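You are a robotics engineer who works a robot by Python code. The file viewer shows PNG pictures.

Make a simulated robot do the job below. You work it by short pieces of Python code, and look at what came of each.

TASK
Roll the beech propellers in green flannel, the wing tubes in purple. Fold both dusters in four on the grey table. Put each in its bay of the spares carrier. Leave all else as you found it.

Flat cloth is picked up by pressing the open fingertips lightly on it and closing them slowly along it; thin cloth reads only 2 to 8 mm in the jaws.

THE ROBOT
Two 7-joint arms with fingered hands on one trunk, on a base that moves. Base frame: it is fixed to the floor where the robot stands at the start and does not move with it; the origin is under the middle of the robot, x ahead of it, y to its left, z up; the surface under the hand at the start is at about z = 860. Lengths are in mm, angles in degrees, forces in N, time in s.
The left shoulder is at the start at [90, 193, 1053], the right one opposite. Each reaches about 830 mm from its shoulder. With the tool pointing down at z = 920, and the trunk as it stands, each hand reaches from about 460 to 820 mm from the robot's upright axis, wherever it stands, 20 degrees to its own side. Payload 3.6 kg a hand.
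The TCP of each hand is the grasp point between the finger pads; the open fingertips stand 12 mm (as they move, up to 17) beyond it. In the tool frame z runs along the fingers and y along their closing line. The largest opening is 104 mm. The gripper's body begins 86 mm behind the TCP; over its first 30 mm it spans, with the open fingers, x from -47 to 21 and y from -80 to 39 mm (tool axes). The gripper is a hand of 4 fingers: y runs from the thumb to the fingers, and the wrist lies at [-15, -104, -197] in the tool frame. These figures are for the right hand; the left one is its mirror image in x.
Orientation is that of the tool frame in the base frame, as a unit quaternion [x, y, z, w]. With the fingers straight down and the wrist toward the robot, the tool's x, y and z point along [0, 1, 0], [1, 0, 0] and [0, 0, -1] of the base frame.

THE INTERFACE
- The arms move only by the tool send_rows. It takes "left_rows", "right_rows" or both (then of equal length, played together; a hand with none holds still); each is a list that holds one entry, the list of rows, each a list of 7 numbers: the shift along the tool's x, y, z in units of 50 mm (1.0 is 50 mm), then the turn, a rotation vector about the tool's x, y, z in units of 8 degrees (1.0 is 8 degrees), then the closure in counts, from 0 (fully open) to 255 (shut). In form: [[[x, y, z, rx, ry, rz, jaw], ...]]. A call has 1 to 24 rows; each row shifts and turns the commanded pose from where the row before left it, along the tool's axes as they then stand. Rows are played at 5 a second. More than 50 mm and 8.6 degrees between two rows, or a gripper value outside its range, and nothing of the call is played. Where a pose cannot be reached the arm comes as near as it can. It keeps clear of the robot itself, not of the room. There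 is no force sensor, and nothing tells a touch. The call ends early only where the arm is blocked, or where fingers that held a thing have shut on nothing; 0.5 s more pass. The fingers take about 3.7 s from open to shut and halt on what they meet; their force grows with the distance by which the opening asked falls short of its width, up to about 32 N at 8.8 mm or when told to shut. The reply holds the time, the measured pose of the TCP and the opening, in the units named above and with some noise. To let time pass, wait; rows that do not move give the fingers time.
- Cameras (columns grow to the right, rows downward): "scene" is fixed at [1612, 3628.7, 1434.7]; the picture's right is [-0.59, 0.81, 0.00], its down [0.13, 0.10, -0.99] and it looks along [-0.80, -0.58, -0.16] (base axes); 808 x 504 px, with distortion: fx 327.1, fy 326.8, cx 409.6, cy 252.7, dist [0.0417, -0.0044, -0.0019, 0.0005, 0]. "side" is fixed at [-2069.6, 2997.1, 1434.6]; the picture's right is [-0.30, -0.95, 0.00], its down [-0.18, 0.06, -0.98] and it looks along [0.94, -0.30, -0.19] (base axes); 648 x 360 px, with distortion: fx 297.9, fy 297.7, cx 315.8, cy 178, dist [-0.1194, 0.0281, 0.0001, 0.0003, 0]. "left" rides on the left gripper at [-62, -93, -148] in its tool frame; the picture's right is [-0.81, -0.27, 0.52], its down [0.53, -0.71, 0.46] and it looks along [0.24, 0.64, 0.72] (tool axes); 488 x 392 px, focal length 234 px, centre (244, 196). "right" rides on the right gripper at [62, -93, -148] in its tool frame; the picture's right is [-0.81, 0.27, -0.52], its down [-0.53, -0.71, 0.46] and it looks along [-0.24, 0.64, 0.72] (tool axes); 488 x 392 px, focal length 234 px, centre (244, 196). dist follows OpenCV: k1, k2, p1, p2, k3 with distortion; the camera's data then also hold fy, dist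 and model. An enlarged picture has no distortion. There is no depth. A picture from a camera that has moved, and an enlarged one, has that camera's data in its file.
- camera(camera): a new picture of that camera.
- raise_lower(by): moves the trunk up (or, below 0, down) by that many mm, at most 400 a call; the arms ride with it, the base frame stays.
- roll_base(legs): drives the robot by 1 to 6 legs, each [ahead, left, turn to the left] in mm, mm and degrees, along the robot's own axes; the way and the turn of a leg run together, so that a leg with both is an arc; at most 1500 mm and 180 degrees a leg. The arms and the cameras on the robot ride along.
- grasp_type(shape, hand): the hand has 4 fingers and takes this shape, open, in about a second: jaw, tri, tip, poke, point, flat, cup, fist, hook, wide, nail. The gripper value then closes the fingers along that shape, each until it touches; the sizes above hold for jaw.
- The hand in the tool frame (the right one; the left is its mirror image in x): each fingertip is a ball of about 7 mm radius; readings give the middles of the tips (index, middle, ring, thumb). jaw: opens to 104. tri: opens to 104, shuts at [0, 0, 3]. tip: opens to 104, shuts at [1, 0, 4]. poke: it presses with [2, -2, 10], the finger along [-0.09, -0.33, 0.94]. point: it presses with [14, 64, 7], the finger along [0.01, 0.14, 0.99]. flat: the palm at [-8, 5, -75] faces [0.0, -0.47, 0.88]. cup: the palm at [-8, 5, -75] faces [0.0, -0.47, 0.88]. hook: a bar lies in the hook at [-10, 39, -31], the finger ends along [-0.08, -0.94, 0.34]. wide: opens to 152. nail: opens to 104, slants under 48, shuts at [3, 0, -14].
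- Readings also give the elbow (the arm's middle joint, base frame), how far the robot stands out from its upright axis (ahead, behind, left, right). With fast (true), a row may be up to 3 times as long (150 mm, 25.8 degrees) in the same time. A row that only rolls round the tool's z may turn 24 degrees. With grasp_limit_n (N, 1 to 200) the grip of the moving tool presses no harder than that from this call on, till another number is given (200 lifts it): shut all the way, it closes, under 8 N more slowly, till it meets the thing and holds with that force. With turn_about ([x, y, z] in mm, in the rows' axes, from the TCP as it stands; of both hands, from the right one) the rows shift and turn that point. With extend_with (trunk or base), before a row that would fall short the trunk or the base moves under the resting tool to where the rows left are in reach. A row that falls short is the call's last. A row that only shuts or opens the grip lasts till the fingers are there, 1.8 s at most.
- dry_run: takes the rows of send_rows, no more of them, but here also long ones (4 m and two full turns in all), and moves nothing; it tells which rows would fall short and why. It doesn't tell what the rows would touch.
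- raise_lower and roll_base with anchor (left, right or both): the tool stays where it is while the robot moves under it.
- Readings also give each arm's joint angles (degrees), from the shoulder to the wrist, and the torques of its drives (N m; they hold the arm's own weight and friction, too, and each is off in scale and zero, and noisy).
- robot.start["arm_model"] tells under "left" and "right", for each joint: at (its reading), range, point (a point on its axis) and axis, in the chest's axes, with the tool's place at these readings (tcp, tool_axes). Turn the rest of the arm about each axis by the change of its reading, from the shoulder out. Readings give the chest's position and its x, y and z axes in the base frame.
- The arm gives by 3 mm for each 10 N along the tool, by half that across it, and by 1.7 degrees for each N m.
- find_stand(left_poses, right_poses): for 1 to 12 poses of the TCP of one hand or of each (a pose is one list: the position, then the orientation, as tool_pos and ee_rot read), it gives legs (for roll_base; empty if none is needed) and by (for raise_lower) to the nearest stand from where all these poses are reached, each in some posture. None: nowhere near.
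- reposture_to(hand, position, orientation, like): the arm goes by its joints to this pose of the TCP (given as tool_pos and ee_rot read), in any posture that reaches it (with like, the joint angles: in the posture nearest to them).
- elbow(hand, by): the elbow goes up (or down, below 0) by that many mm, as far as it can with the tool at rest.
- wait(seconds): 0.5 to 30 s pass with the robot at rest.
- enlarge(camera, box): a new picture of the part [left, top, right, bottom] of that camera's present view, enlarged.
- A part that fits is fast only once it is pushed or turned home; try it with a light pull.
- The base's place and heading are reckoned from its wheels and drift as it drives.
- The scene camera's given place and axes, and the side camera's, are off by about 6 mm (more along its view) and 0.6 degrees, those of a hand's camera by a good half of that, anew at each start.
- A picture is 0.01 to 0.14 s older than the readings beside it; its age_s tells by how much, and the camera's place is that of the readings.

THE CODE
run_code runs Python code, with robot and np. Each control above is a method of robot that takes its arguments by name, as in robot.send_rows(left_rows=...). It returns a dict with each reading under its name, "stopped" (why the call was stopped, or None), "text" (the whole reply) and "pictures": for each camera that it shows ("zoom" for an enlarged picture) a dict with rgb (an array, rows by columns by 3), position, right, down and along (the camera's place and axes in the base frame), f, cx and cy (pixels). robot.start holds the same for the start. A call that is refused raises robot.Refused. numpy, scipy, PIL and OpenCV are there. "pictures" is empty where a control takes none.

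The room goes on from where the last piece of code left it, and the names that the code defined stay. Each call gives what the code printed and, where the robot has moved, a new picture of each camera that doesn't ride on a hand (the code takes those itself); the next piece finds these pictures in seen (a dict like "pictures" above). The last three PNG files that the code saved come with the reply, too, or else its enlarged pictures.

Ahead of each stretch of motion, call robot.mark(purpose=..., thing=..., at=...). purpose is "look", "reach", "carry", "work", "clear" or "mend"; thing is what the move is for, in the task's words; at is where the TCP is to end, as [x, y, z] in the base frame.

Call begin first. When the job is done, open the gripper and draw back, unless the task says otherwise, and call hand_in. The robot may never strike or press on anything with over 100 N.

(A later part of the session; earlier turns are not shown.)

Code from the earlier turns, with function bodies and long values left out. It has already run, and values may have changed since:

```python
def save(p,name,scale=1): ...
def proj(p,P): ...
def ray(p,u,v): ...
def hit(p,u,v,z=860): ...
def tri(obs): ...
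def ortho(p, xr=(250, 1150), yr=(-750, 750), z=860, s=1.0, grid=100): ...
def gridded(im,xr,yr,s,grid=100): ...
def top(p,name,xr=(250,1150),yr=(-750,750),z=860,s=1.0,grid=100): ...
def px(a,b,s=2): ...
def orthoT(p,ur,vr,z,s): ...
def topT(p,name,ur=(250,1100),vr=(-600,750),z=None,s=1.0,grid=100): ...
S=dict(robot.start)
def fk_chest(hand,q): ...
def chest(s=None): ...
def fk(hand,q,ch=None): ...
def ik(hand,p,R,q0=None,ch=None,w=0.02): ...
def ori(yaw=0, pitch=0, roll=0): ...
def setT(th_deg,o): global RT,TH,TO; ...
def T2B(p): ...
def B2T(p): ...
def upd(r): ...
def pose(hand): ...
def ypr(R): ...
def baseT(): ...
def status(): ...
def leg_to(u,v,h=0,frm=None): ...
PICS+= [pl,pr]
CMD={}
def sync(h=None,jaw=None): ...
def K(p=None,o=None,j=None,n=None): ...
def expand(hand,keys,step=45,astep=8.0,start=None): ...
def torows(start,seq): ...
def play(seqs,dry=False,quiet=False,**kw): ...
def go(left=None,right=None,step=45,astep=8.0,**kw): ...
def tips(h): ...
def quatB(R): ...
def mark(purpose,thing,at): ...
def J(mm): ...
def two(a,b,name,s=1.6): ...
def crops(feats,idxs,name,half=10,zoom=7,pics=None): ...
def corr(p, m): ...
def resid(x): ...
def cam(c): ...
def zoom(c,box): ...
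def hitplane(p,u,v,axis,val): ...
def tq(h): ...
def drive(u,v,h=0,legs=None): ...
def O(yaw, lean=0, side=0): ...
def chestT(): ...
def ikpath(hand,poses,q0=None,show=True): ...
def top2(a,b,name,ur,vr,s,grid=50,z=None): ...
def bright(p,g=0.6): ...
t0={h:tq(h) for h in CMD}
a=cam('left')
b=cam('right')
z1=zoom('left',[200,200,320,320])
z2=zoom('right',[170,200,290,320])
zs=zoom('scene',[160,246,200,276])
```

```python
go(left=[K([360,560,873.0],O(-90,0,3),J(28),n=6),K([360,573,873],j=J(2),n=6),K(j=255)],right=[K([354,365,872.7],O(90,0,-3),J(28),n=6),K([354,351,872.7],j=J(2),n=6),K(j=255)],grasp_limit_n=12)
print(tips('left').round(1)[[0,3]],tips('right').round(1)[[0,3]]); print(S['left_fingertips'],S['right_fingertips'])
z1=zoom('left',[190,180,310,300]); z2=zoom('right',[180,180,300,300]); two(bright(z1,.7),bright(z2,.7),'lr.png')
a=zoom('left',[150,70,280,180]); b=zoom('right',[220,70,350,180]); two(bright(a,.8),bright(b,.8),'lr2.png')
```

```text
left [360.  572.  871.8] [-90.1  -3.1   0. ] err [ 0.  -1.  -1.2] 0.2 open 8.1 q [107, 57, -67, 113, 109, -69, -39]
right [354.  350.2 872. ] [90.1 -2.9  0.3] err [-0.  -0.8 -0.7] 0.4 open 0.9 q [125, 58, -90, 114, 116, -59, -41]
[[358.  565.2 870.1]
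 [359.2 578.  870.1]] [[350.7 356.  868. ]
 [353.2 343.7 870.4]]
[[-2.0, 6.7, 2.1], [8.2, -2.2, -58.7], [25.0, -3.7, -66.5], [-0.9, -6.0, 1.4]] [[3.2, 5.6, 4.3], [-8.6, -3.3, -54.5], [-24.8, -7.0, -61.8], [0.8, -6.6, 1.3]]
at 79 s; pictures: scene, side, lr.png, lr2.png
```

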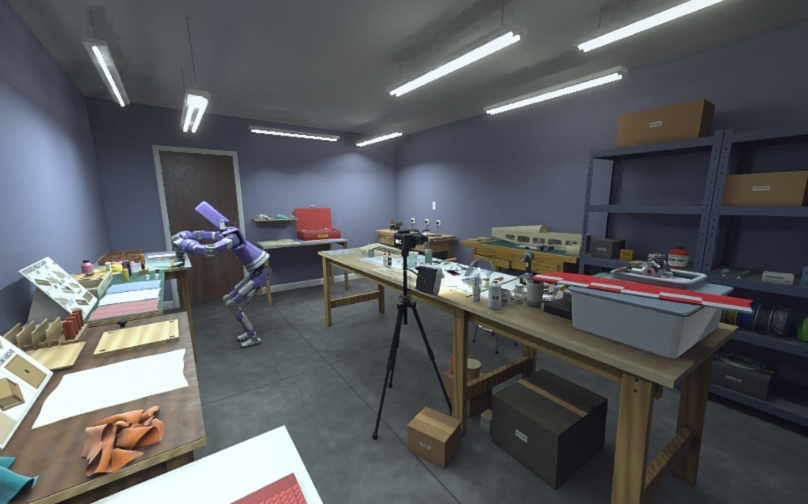

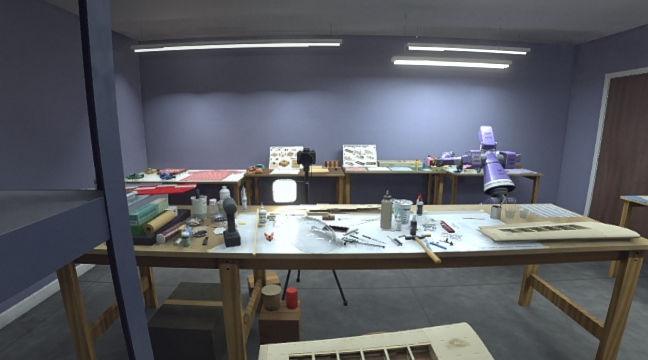

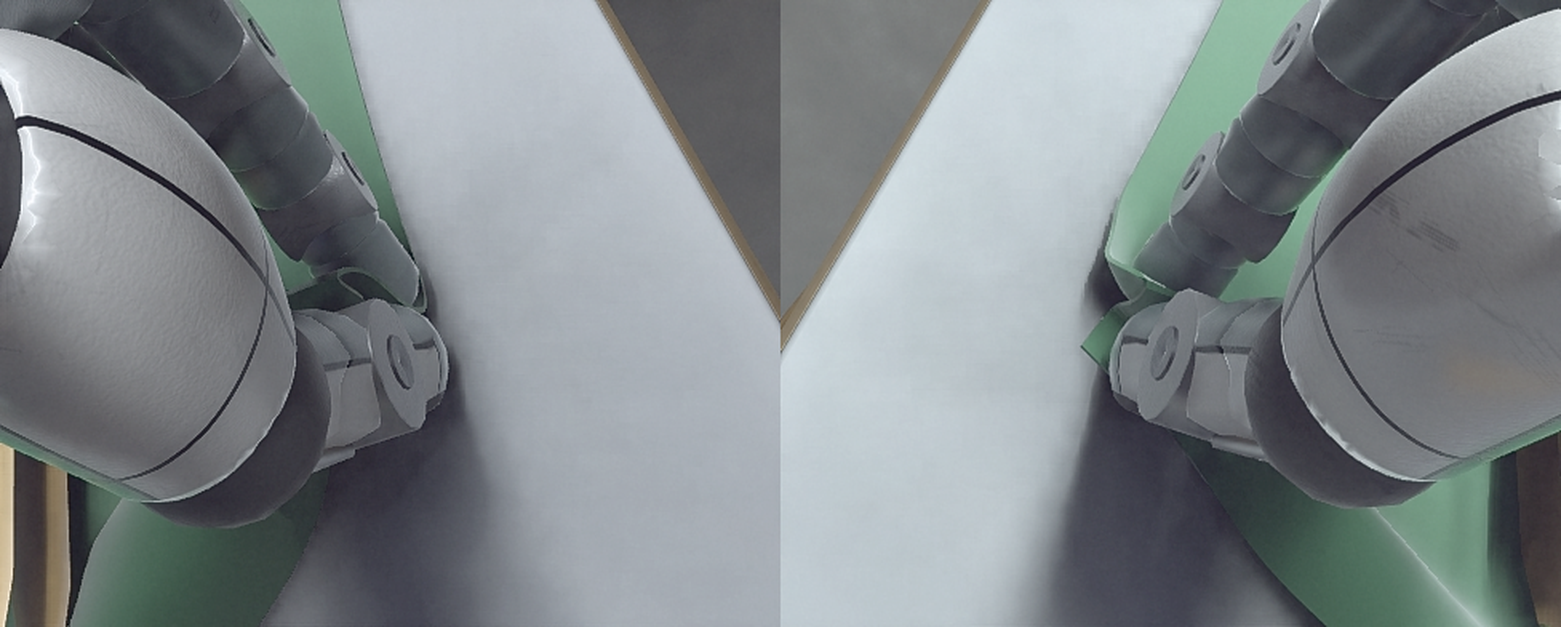

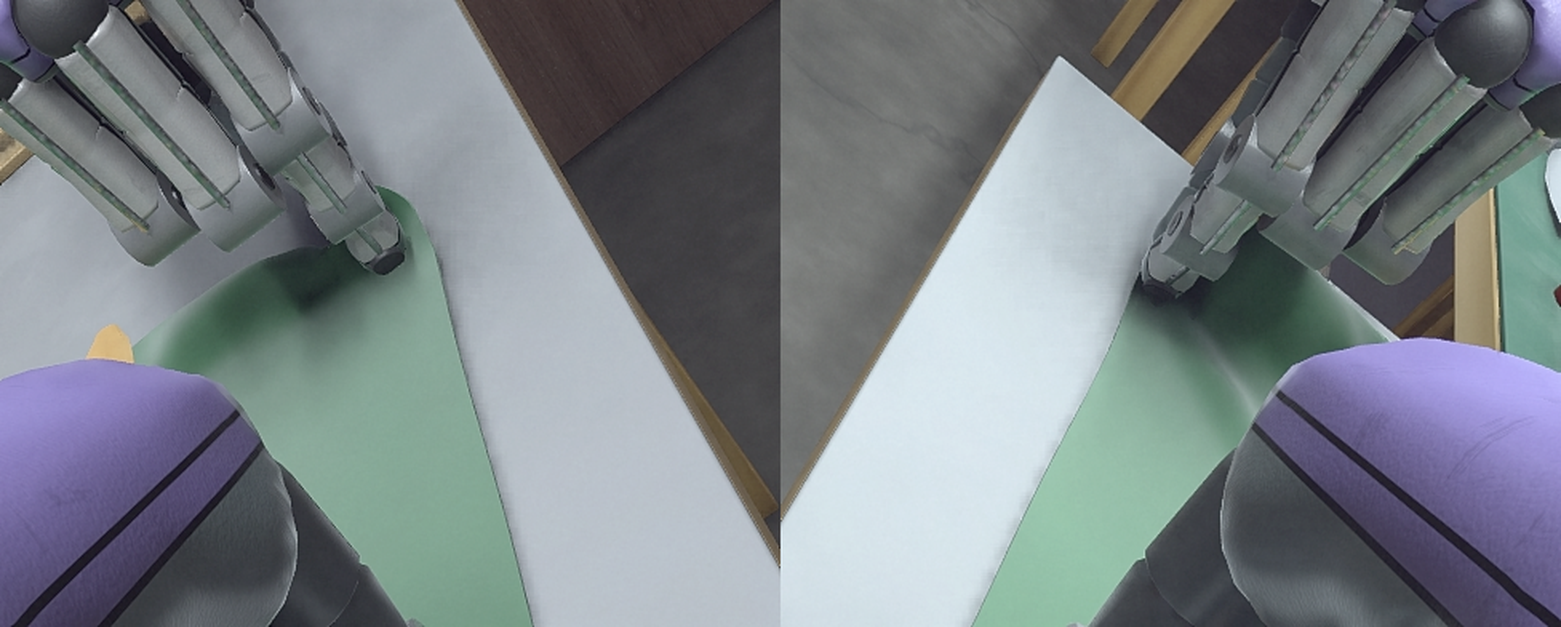

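```python
mark('work','green flannel',[462,350,895])
go(left=[K([364,572,884],n=2),K([376,572,899],O(-90,5,3),n=2),K([396,572,914],O(-90,12,3),n=2)],right=[K([359,351,884],n=2),K([373,351,900],O(90,5,-3),n=2),K([395,351,916],O(90,12,-3),n=2)])
a=cam('left'); b=cam('right'); two(bright(a,.8),bright(b,.8),'lr.png')
zs=zoom('scene',[160,246,200,276]); save(zs,'zs.png',1.3)
```

```text
left [396.  570.5 913.6] [-89.6  -3.1 -11.8] err [-0.  -1.5 -0.4] 0.3 open 8.1 q [113, 46, -66, 92, 118, -84, -40]
right [394.8 350.4 915.1] [89.5 -3.  12.5] err [-0.2 -0.6 -0.9] 0.5 open 0.0 q [127, 47, -86, 92, 128, -75, -44]
at 81 s; pictures: scene, side, lr.png, zs.png
```

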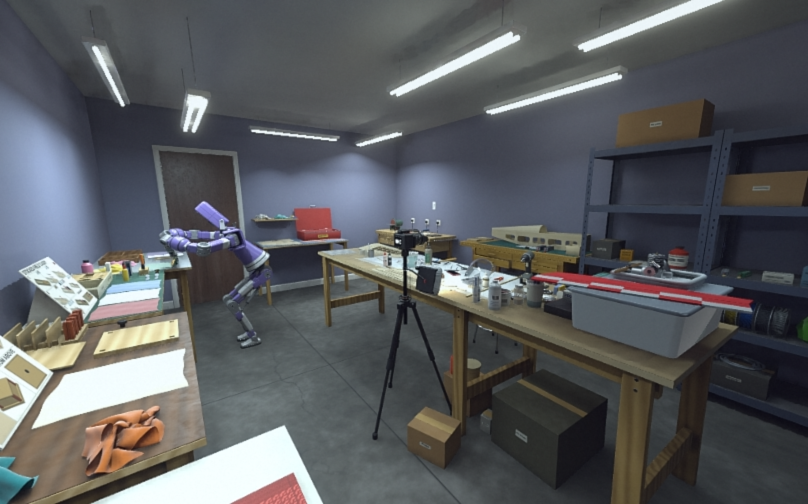

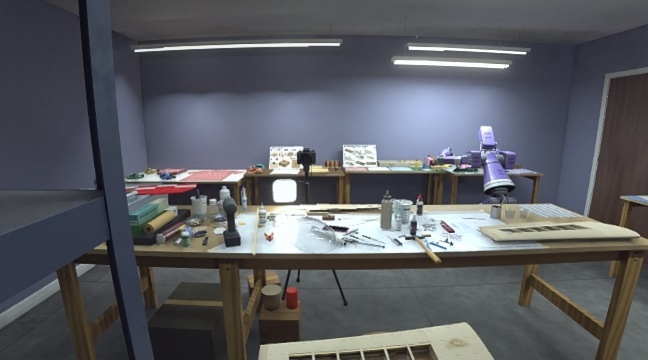

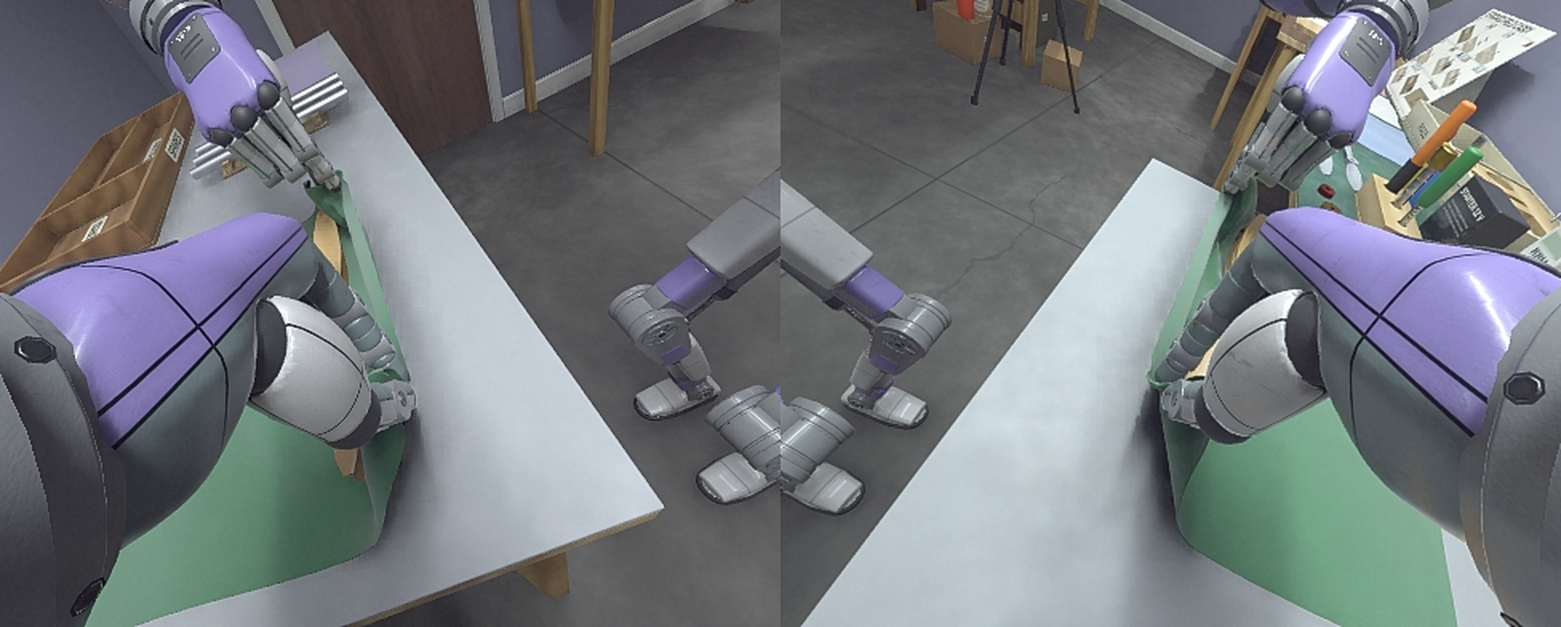

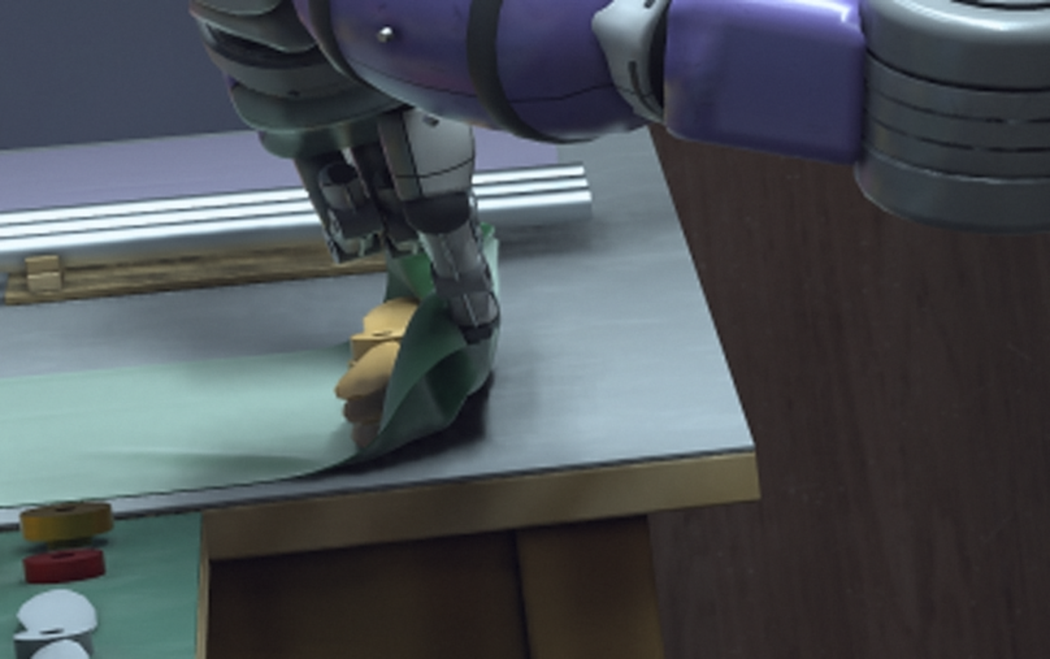

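```python
go(left=[K([418,572,920],O(-90,19,3),n=2),K([442,572,916],O(-90,25,3),n=2),K([458,572,903],O(-90,29,3),n=2)],right=[K([417,351,922],O(90,19,-3),n=2),K([441,351,918],O(90,25,-3),n=2),K([458,351,905],O(90,29,-3),n=2)])
a=cam('left'); b=cam('right'); two(bright(a,.8),bright(b,.8),'lr.png')
zs=zoom('scene',[155,246,195,276]); save(zs,'zs.png',1.3)
```

```text
left [457.9 571.2 901.9] [-88.7  -2.9 -29. ] err [-0.1 -0.8 -1.1] 0.4 open 8.1 q [117, 26, -69, 49, 122, -103, -50]
right [457.8 350.8 903.3] [88.6 -2.7 29.4] err [-0.2 -0.2 -1.7] 0.4 open 0.0 q [124, 26, -87, 48, 136, -97, -53]
at 83 s; pictures: scene, side, lr.png, zs.png
```

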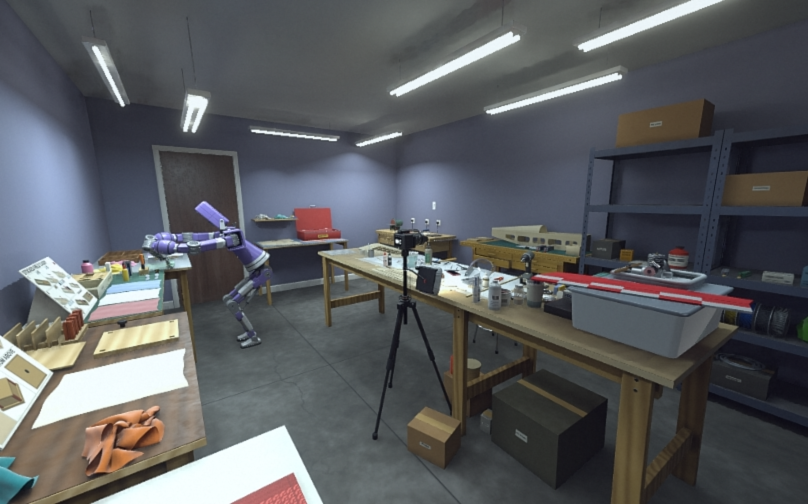

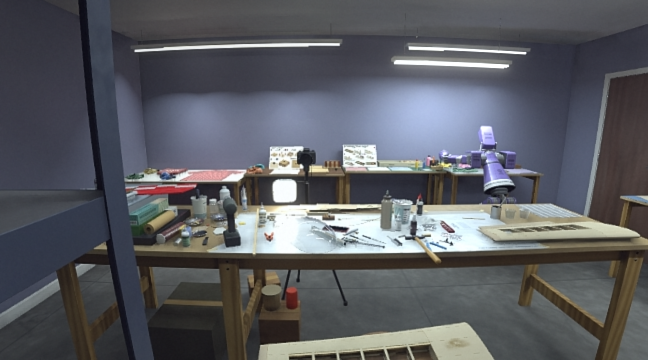

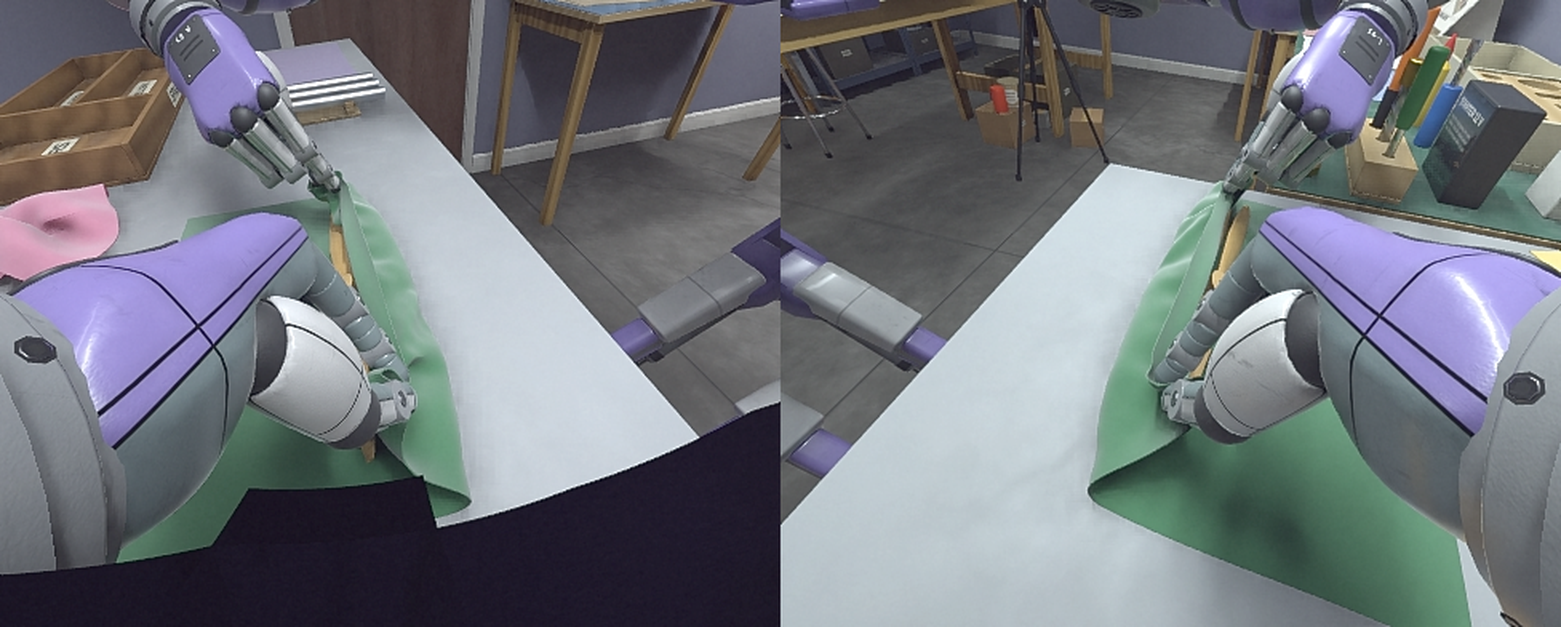

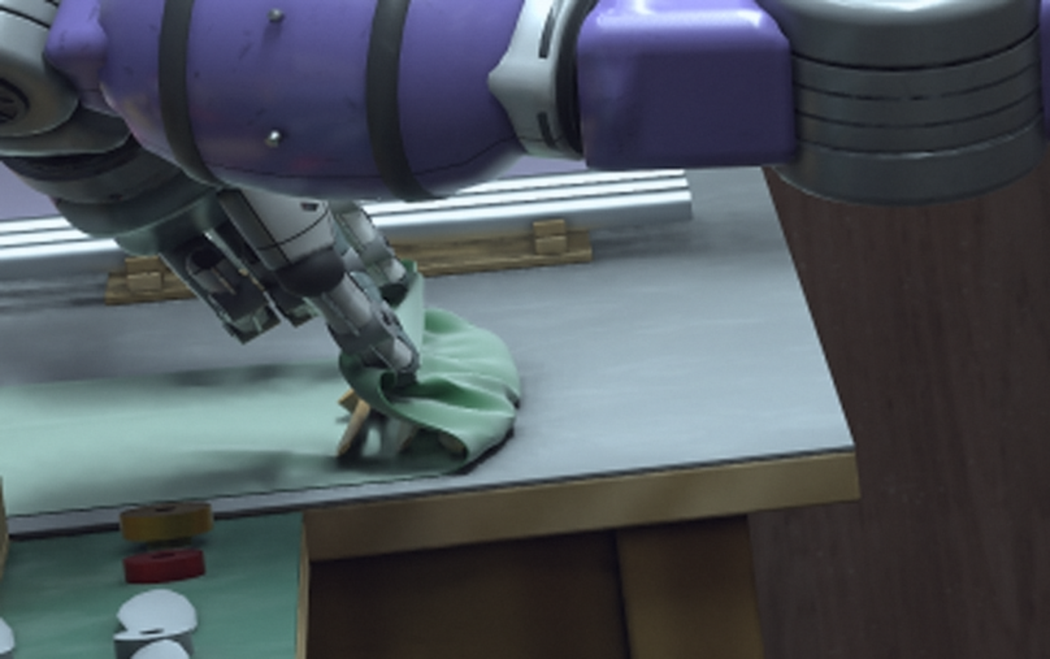

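```python
def triT(obs):
    X,e=tri(obs); return B2T(X).round(1),np.round(e,1)
print('left tip',triT([(a,*px(370,460,1.6)),(b,*px(1243-780.8,208,1.6))]))
print('hub',triT([(a,*px(345,280,1.6)),(b,*px(1218-780.8,280,1.6))]))
print('right tip',B2T(hit(a,*px(333,225,1.6),868)))
z1=zoom('left',[170,90,300,220]); z2=zoom('right',[220,90,350,220]); two(bright(z1,.8),bright(z2,.8),'lr.png')
top2(a,b,'t.png',(370,650),((380,660),(260,540)),2.7,20)
```

```text
left tip (array([474.9, 588.1, 869.5]), array([2.9, 2.9]))
hub (array([466.2, 460.6, 881. ]), array([0.2, 0.2]))
right tip [462.39511908 364.89777265 868.        ]
at 83 s; pictures: lr.png, t.png
```

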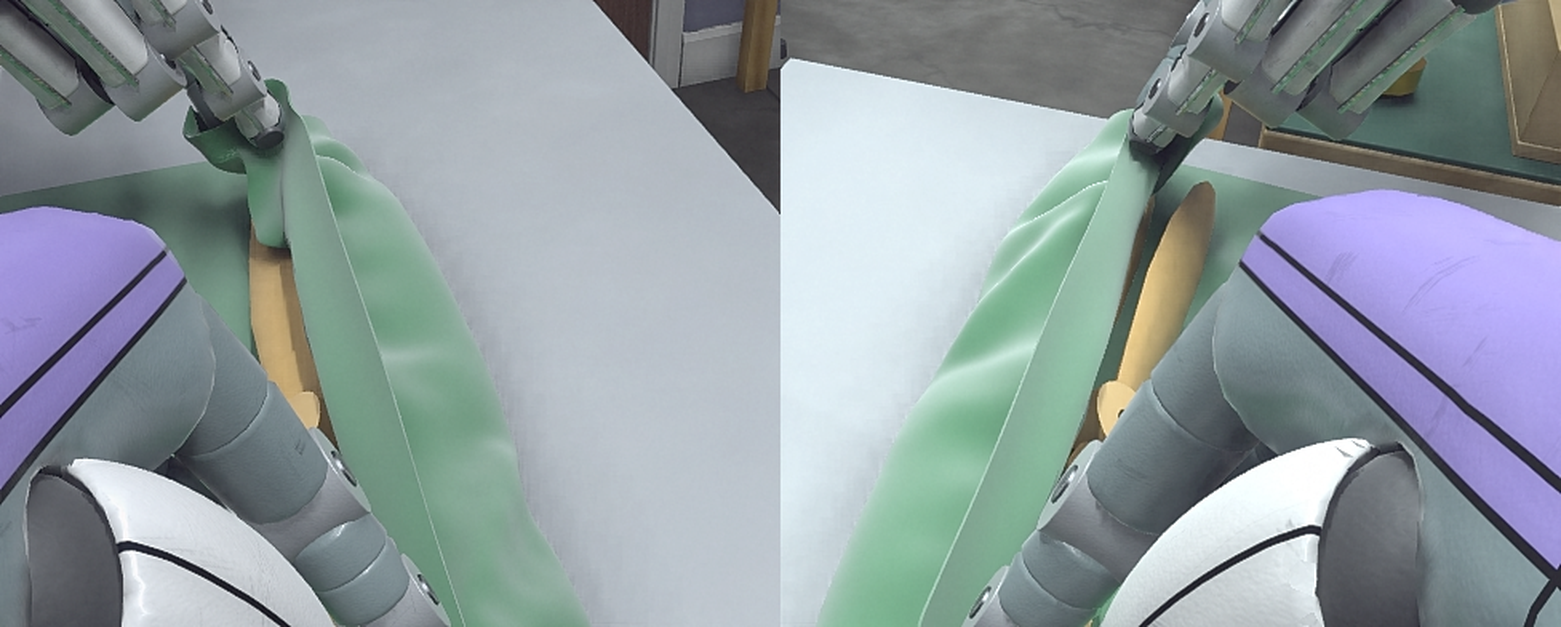

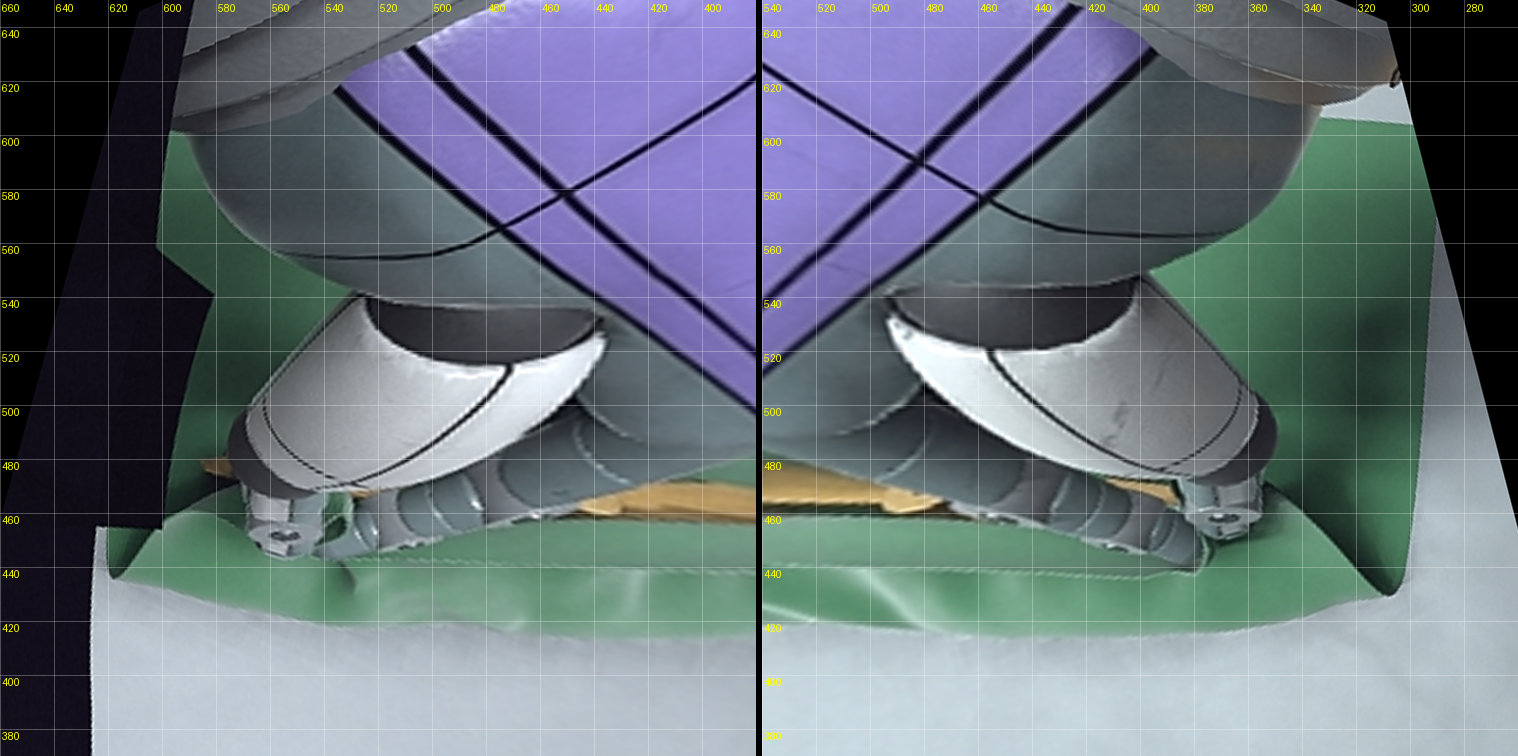

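```python
for i,p in enumerate(PICS): print(i,p['cam'],B2T(p['position']).round(0))
cur=b; lift=PICS[-3]
zz=zoom('right',[370,0,488,95]); save(zz,'z.png',2)
save(PICS[14],'p14.png',2); save(lift,'lift.png',2)
```

```text
0 left [ 391.  266. 1148.]
1 right [ 495.   37. 1203.]
2 left [ 371.  212. 1148.]
3 right [ 401.  -37. 1203.]
4 right [ 393. -173. 1132.]
5 left [ 416.  325. 1072.]
6 right [ 394. -165. 1082.]
7 right [ 394. -165. 1082.]
8 left [ 419.  322. 1063.]
9 right [ 393. -165. 1082.]
10 left [ 340.  398. 1092.]
11 right [ 343.  216. 1112.]
12 left [ 338.  407. 1003.]
13 right [ 342.  523. 1071.]
14 right [ 341.  523. 1032.]
15 right [ 686.  361. 1098.]
16 left [ 451.  630. 1157.]
17 right [ 687.  359. 1034.]
18 right [ 674.  358. 1093.]
19 right [ 352.  534. 1092.]
20 left [ 290.  513. 1082.]
21 right [ 288.  416. 1082.]
22 left [229. 677. 982.]
23 right [223. 246. 982.]
24 left [231. 675. 965.]
25 right [223. 249. 965.]
26 left [ 298.  639. 1018.]
27 right [ 291.  284. 1017.]
28 left [ 366.  669. 1065.]
29 right [ 364.  251. 1067.]
30 left [ 473.  670. 1056.]
31 right [ 473.  251. 1057.]
at 83 s; pictures: z.png, p14.png, lift.png
```

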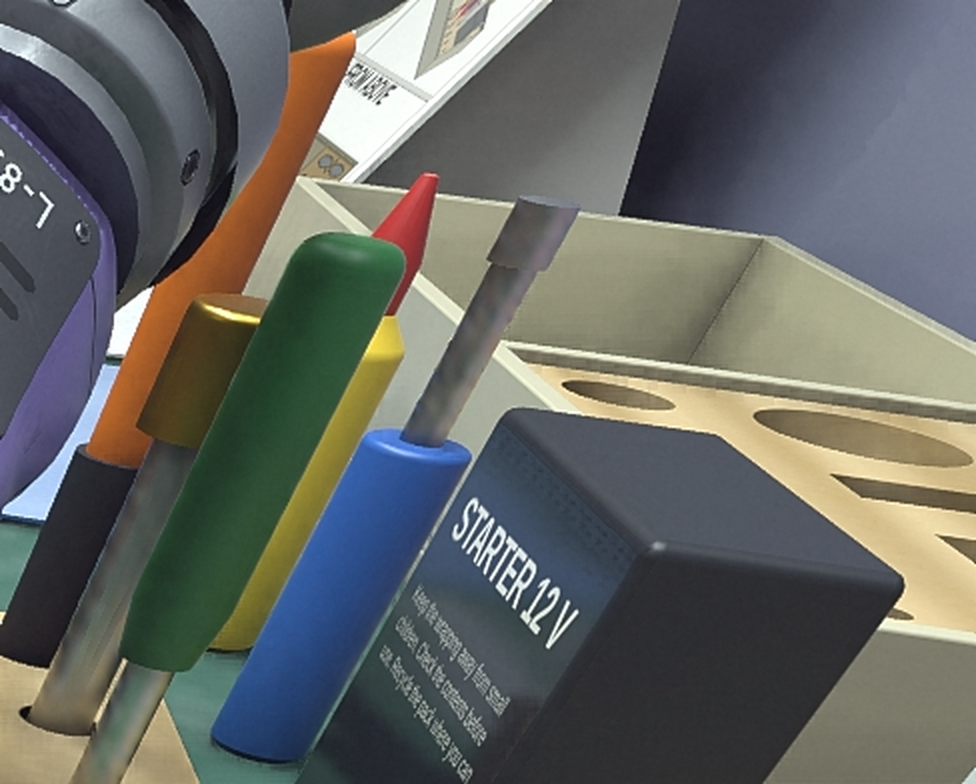

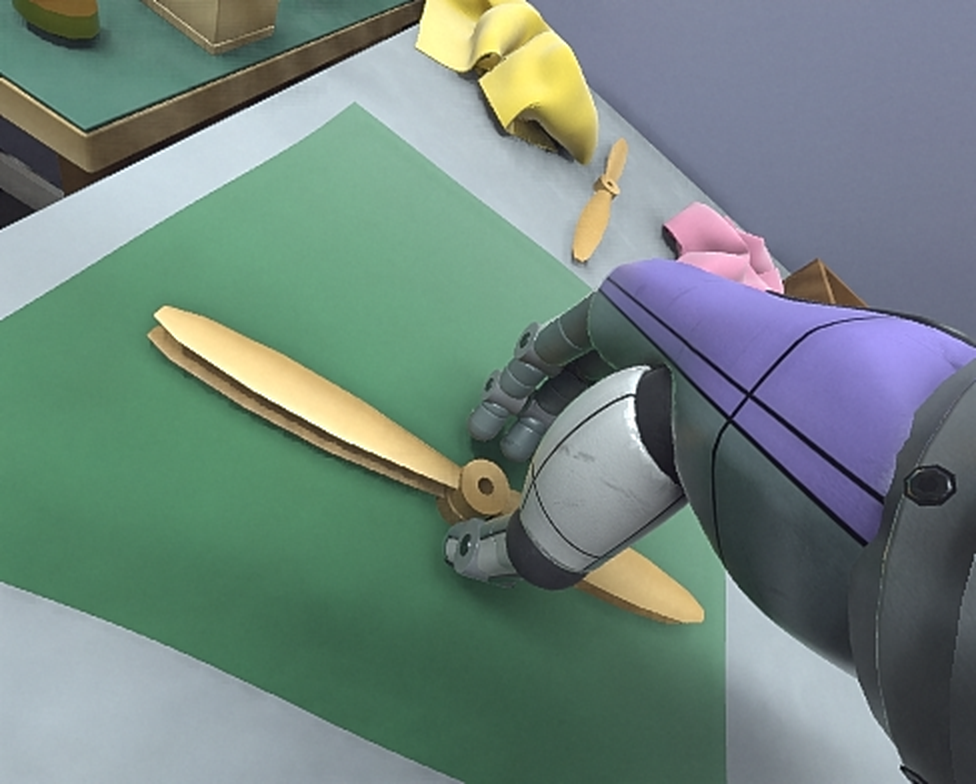

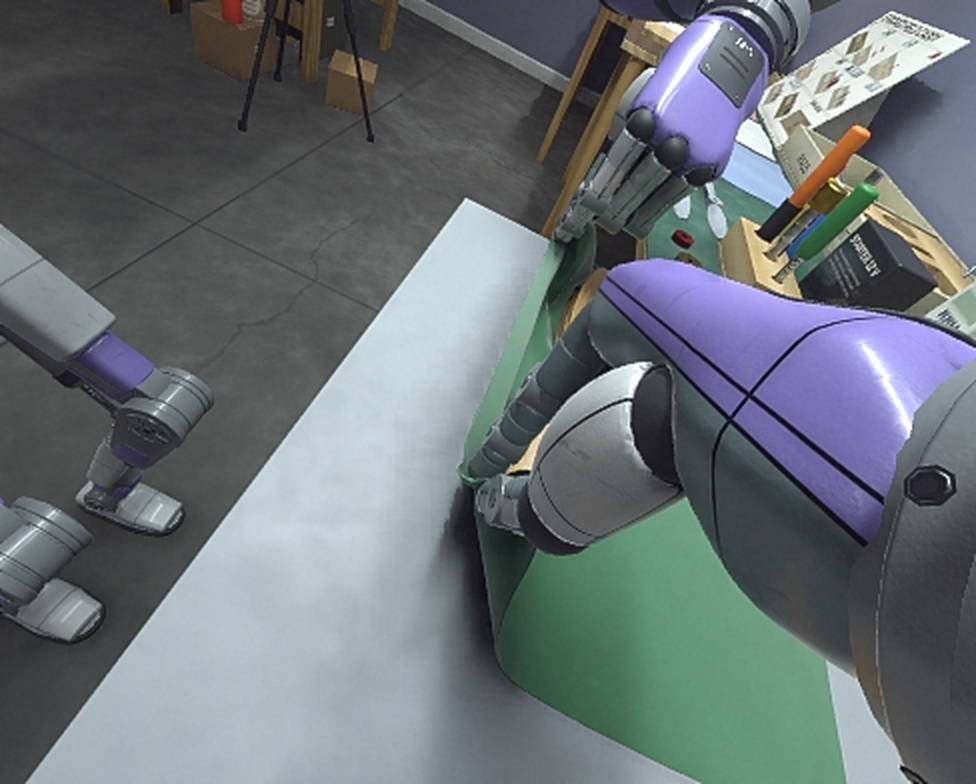

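```python
g16=proj(PICS[16],T2B([1000-352/1.4,800-74/1.4,861]))[0]
print('green top',triT([(zz,*px(352,243)),(PICS[29],*px(869,190)),(PICS[16],*g16)]))
print('orange top',triT([(zz,*px(335,35)),(PICS[29],*px(861,130))]))
OBST={'green':np.array([612,690,985.]),'orange':np.array([612,780,1010.])}
def segd(P,A,B):
    t=np.clip((P-A)@(B-A)/((B-A)@(B-A)),0,1); return np.linalg.norm(P-A-t*(B-A))
def clear(hand,p,R,q0=None):
    q,e,er=ik(hand,np.array(p,float),R,q0,chestT()); pp,RR,pts=fk(hand,q,chestT())
    palm=pp+RR@np.array([10,-10,-100]); w=pp+RR@np.array([15,-104,-197])
    out={k:(round(segd(P,pts[3],pts[5])),round(segd(P,pts[5],pts[6])),round(segd(P,w,palm))) for k,P in OBST.items()}
    print(np.round(p),q.round(0),round(e,1),'q6pt',pts[5].round(0),'q7pt',pts[6].round(0),out)
for p,l in [([458,572,902],29),([497,572,888],29),([497,572,888],15),([497,572,888],5)]: clear('left',p,O(-90,l,3))
```

```text
green top (array([608.6, 693.4, 997.2]), array([0.6, 2. , 2.4]))
orange top (array([ 626.8,  825.5, 1012.9]), array([0.5, 0.5]))
[458 572 902] [ 117.   26.  -69.   49.  121. -103.  -49.] 0.0 q6pt [ 564.  687. 1062.] q7pt [ 543.  651. 1025.] {'green': (91, 85, 88), 'orange': (117, 117, 118)}
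[497 572 888] [ 122.    9.  -72.   11.  117. -110.  -68.] 3.0 q6pt [ 597.  687. 1050.] q7pt [ 577.  652. 1013.] {'green': (66, 56, 59), 'orange': (102, 102, 102)}
[497 572 888] [117.  27. -69.  51. 115. -94. -58.] 0.0 q6pt [ 561.  687. 1069.] q7pt [ 550.  651. 1028.] {'green': (98, 85, 89), 'orange': (122, 122, 122)}
[497 572 888] [115.  34. -66.  66. 111. -85. -57.] 0.0 q6pt [ 529.  687. 1077.] q7pt [ 525.  651. 1035.] {'green': (125, 108, 113), 'orange': (142, 142, 142)}
at 83 s; pictures: none, as the robot has not moved
```

```python
OBST={'green':np.array([609,693,997.]),'orange':np.array([620,810,1013.])}
clear('left',[478,572,901],O(-90,27,-6));clear('left',[497,572,885],O(-90,24,-13))
go(left=[K([479,572,901],O(-90,27,-6),n=3),K([497,572,886],O(-90,24,-13),n=3)],right=[K([479,351,902],O(90,27,6),n=3),K([497,351,887],O(90,24,13),n=3)])
a=cam('left'); b=cam('right'); two(bright(a,.8),bright(b,.8),'lr.png')
zs=zoom('scene',[150,246,190,276]); save(zs,'zs.png',1.3)
z1=zoom('left',[170,70,300,220]); z2=zoom('right',[220,70,350,220]); two(bright(z1,.8),bright(z2,.8),'lr2.png')
```

```text
[478 572 901] [ 122.   17.  -74.   35.  115. -108.  -57.] 0.0 q6pt [ 585.  655. 1079.] q7pt [ 564.  627. 1037.] {'green': (93, 87, 90), 'orange': (172, 172, 172)}
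[497 572 885] [ 125.    4.  -80.   13.  109. -110.  -70.] 0.3 q6pt [ 598.  629. 1076.] q7pt [ 577.  607. 1030.] {'green': (102, 96, 99), 'orange': (193, 193, 193)}
left [496.8 570.  885.5] [-95.5  11.5 -24.3] err [-0.2 -2.  -0.5] 0.4 open 8.4 q [125, 4, -78, 13, 108, -110, -71]
right [492.4 351.5 888. ] [95.  10.7 25.2] err [-4.6  0.5  1. ] 1.4 open 0.0 q [127, 4, -94, 13, 125, -109, -70]
at 85 s; pictures: scene, side, lr.png, zs.png, lr2.png
```

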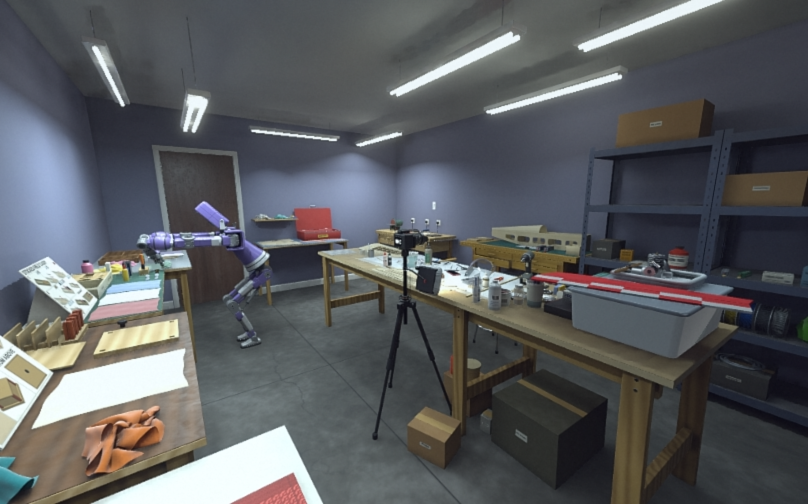

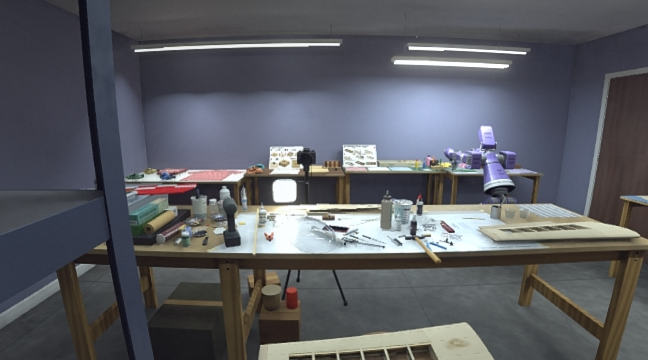

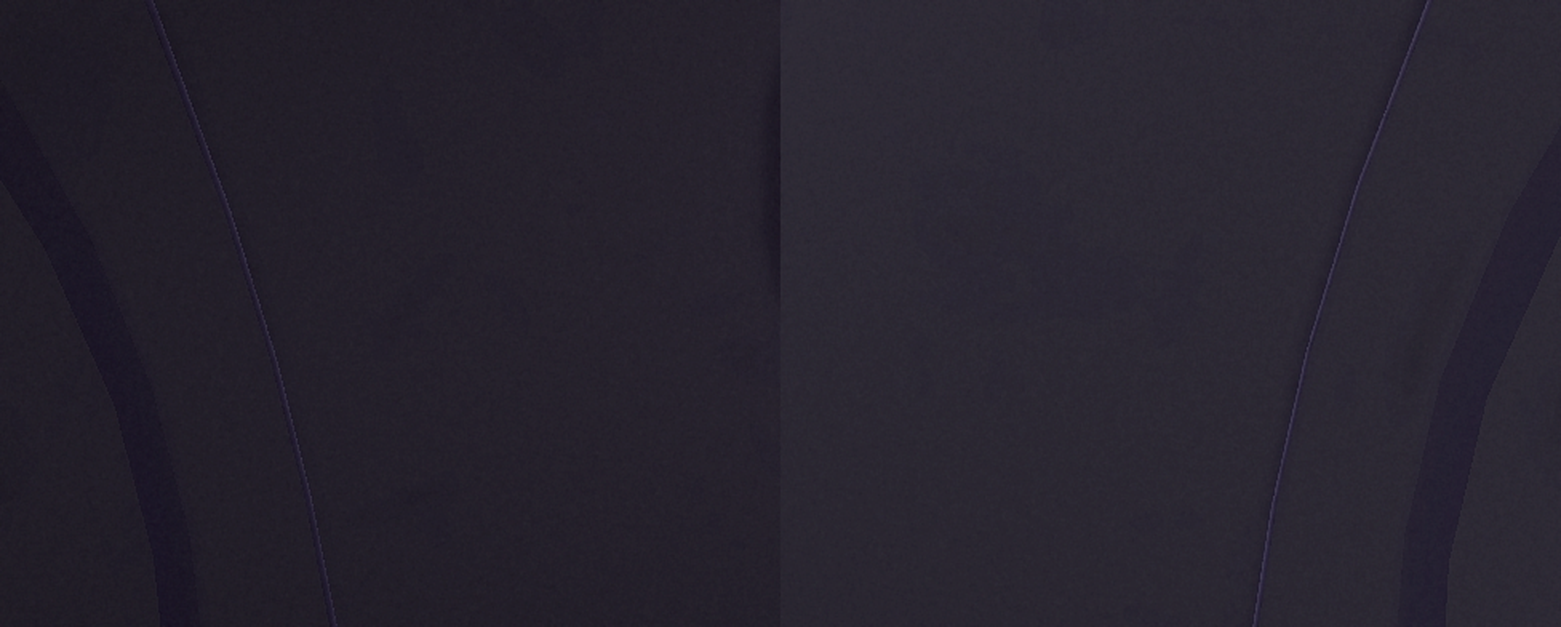

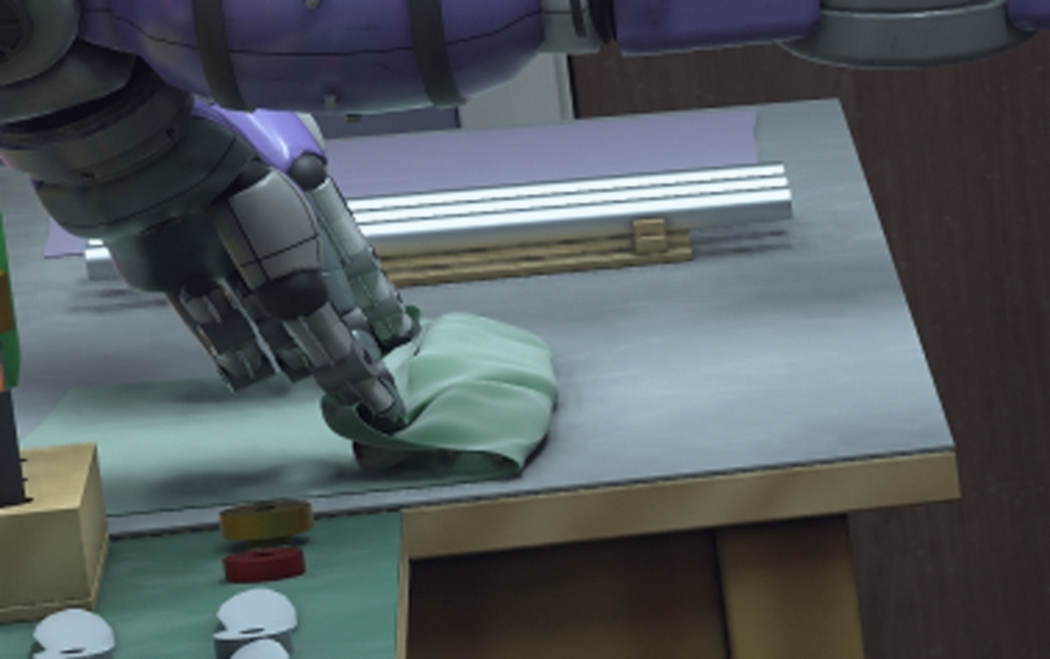

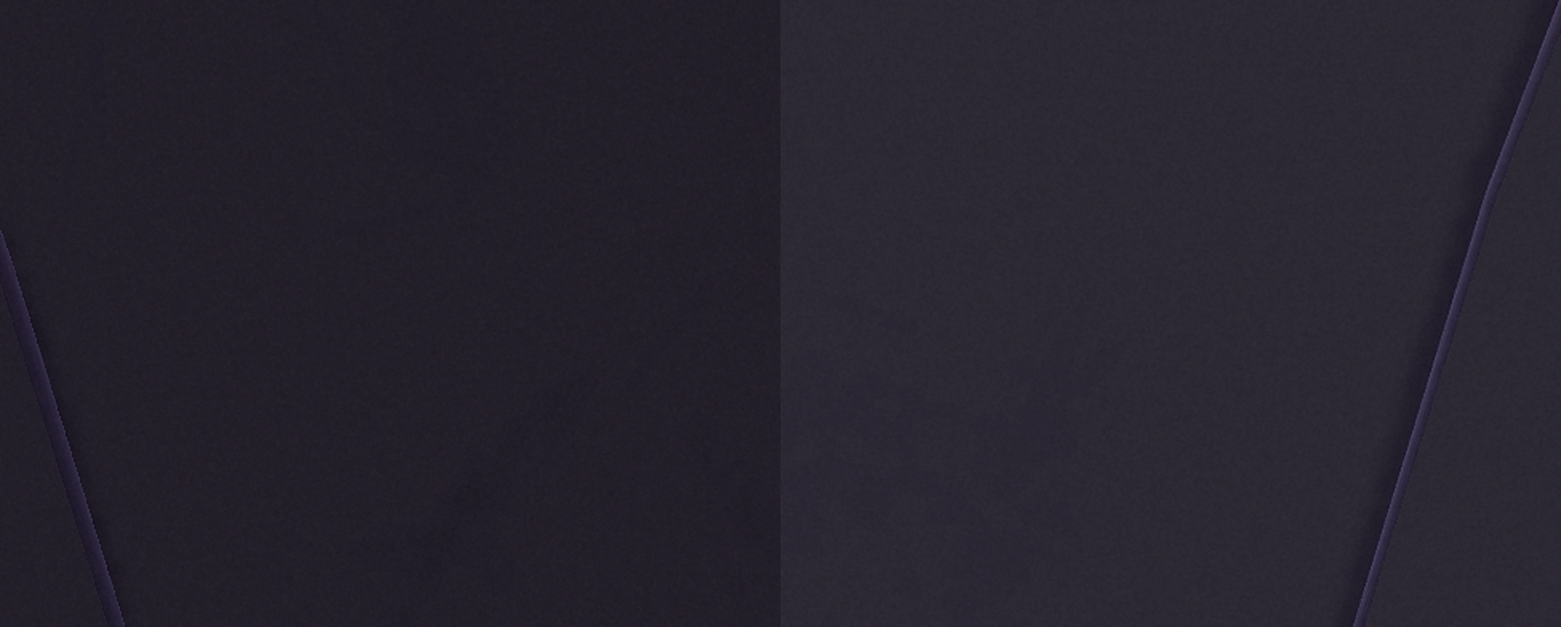

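```python
mark('clear','green flannel',[540,360,940])
go(left=[K([499,574,882],O(-90,18,-8),n=2),K([501,578,882],j=J(34),n=5),K([520,578,905],O(-90,8,-4),J(50),n=3),K([545,570,945],O(-85,-8,0),J(70),n=3)],
   right=[K([497,349,883],O(90,18,8),n=2),K([500,345,883],j=J(34),n=5),K([520,345,905],O(90,8,4),J(50),n=3),K([545,350,945],O(85,-8,0),J(70),n=3)])
a=cam('left'); b=cam('right'); two(bright(a,.9),bright(b,.9),'lr.png')
zs=zoom('scene',[150,246,190,276]); save(zs,'zs.png',1.3)
top2(a,b,'t.png',(380,660),((380,660),(260,540)),2.7,20)
```

```text
left [545.  568.4 943.9] [-85.1  -0.8   8.1] err [ 0.  -1.6 -1.1] 0.2 open 67.6 q [122, 33, -69, 66, 106, -78, -55]
right [541.1 348.4 945.3] [84.5 -1.8 -7.2] err [-3.9 -1.6  0.3] 1.4 open 68.7 q [132, 34, -87, 67, 120, -70, -57]
at 88 s; pictures: scene, side, lr.png, zs.png, t.png
```

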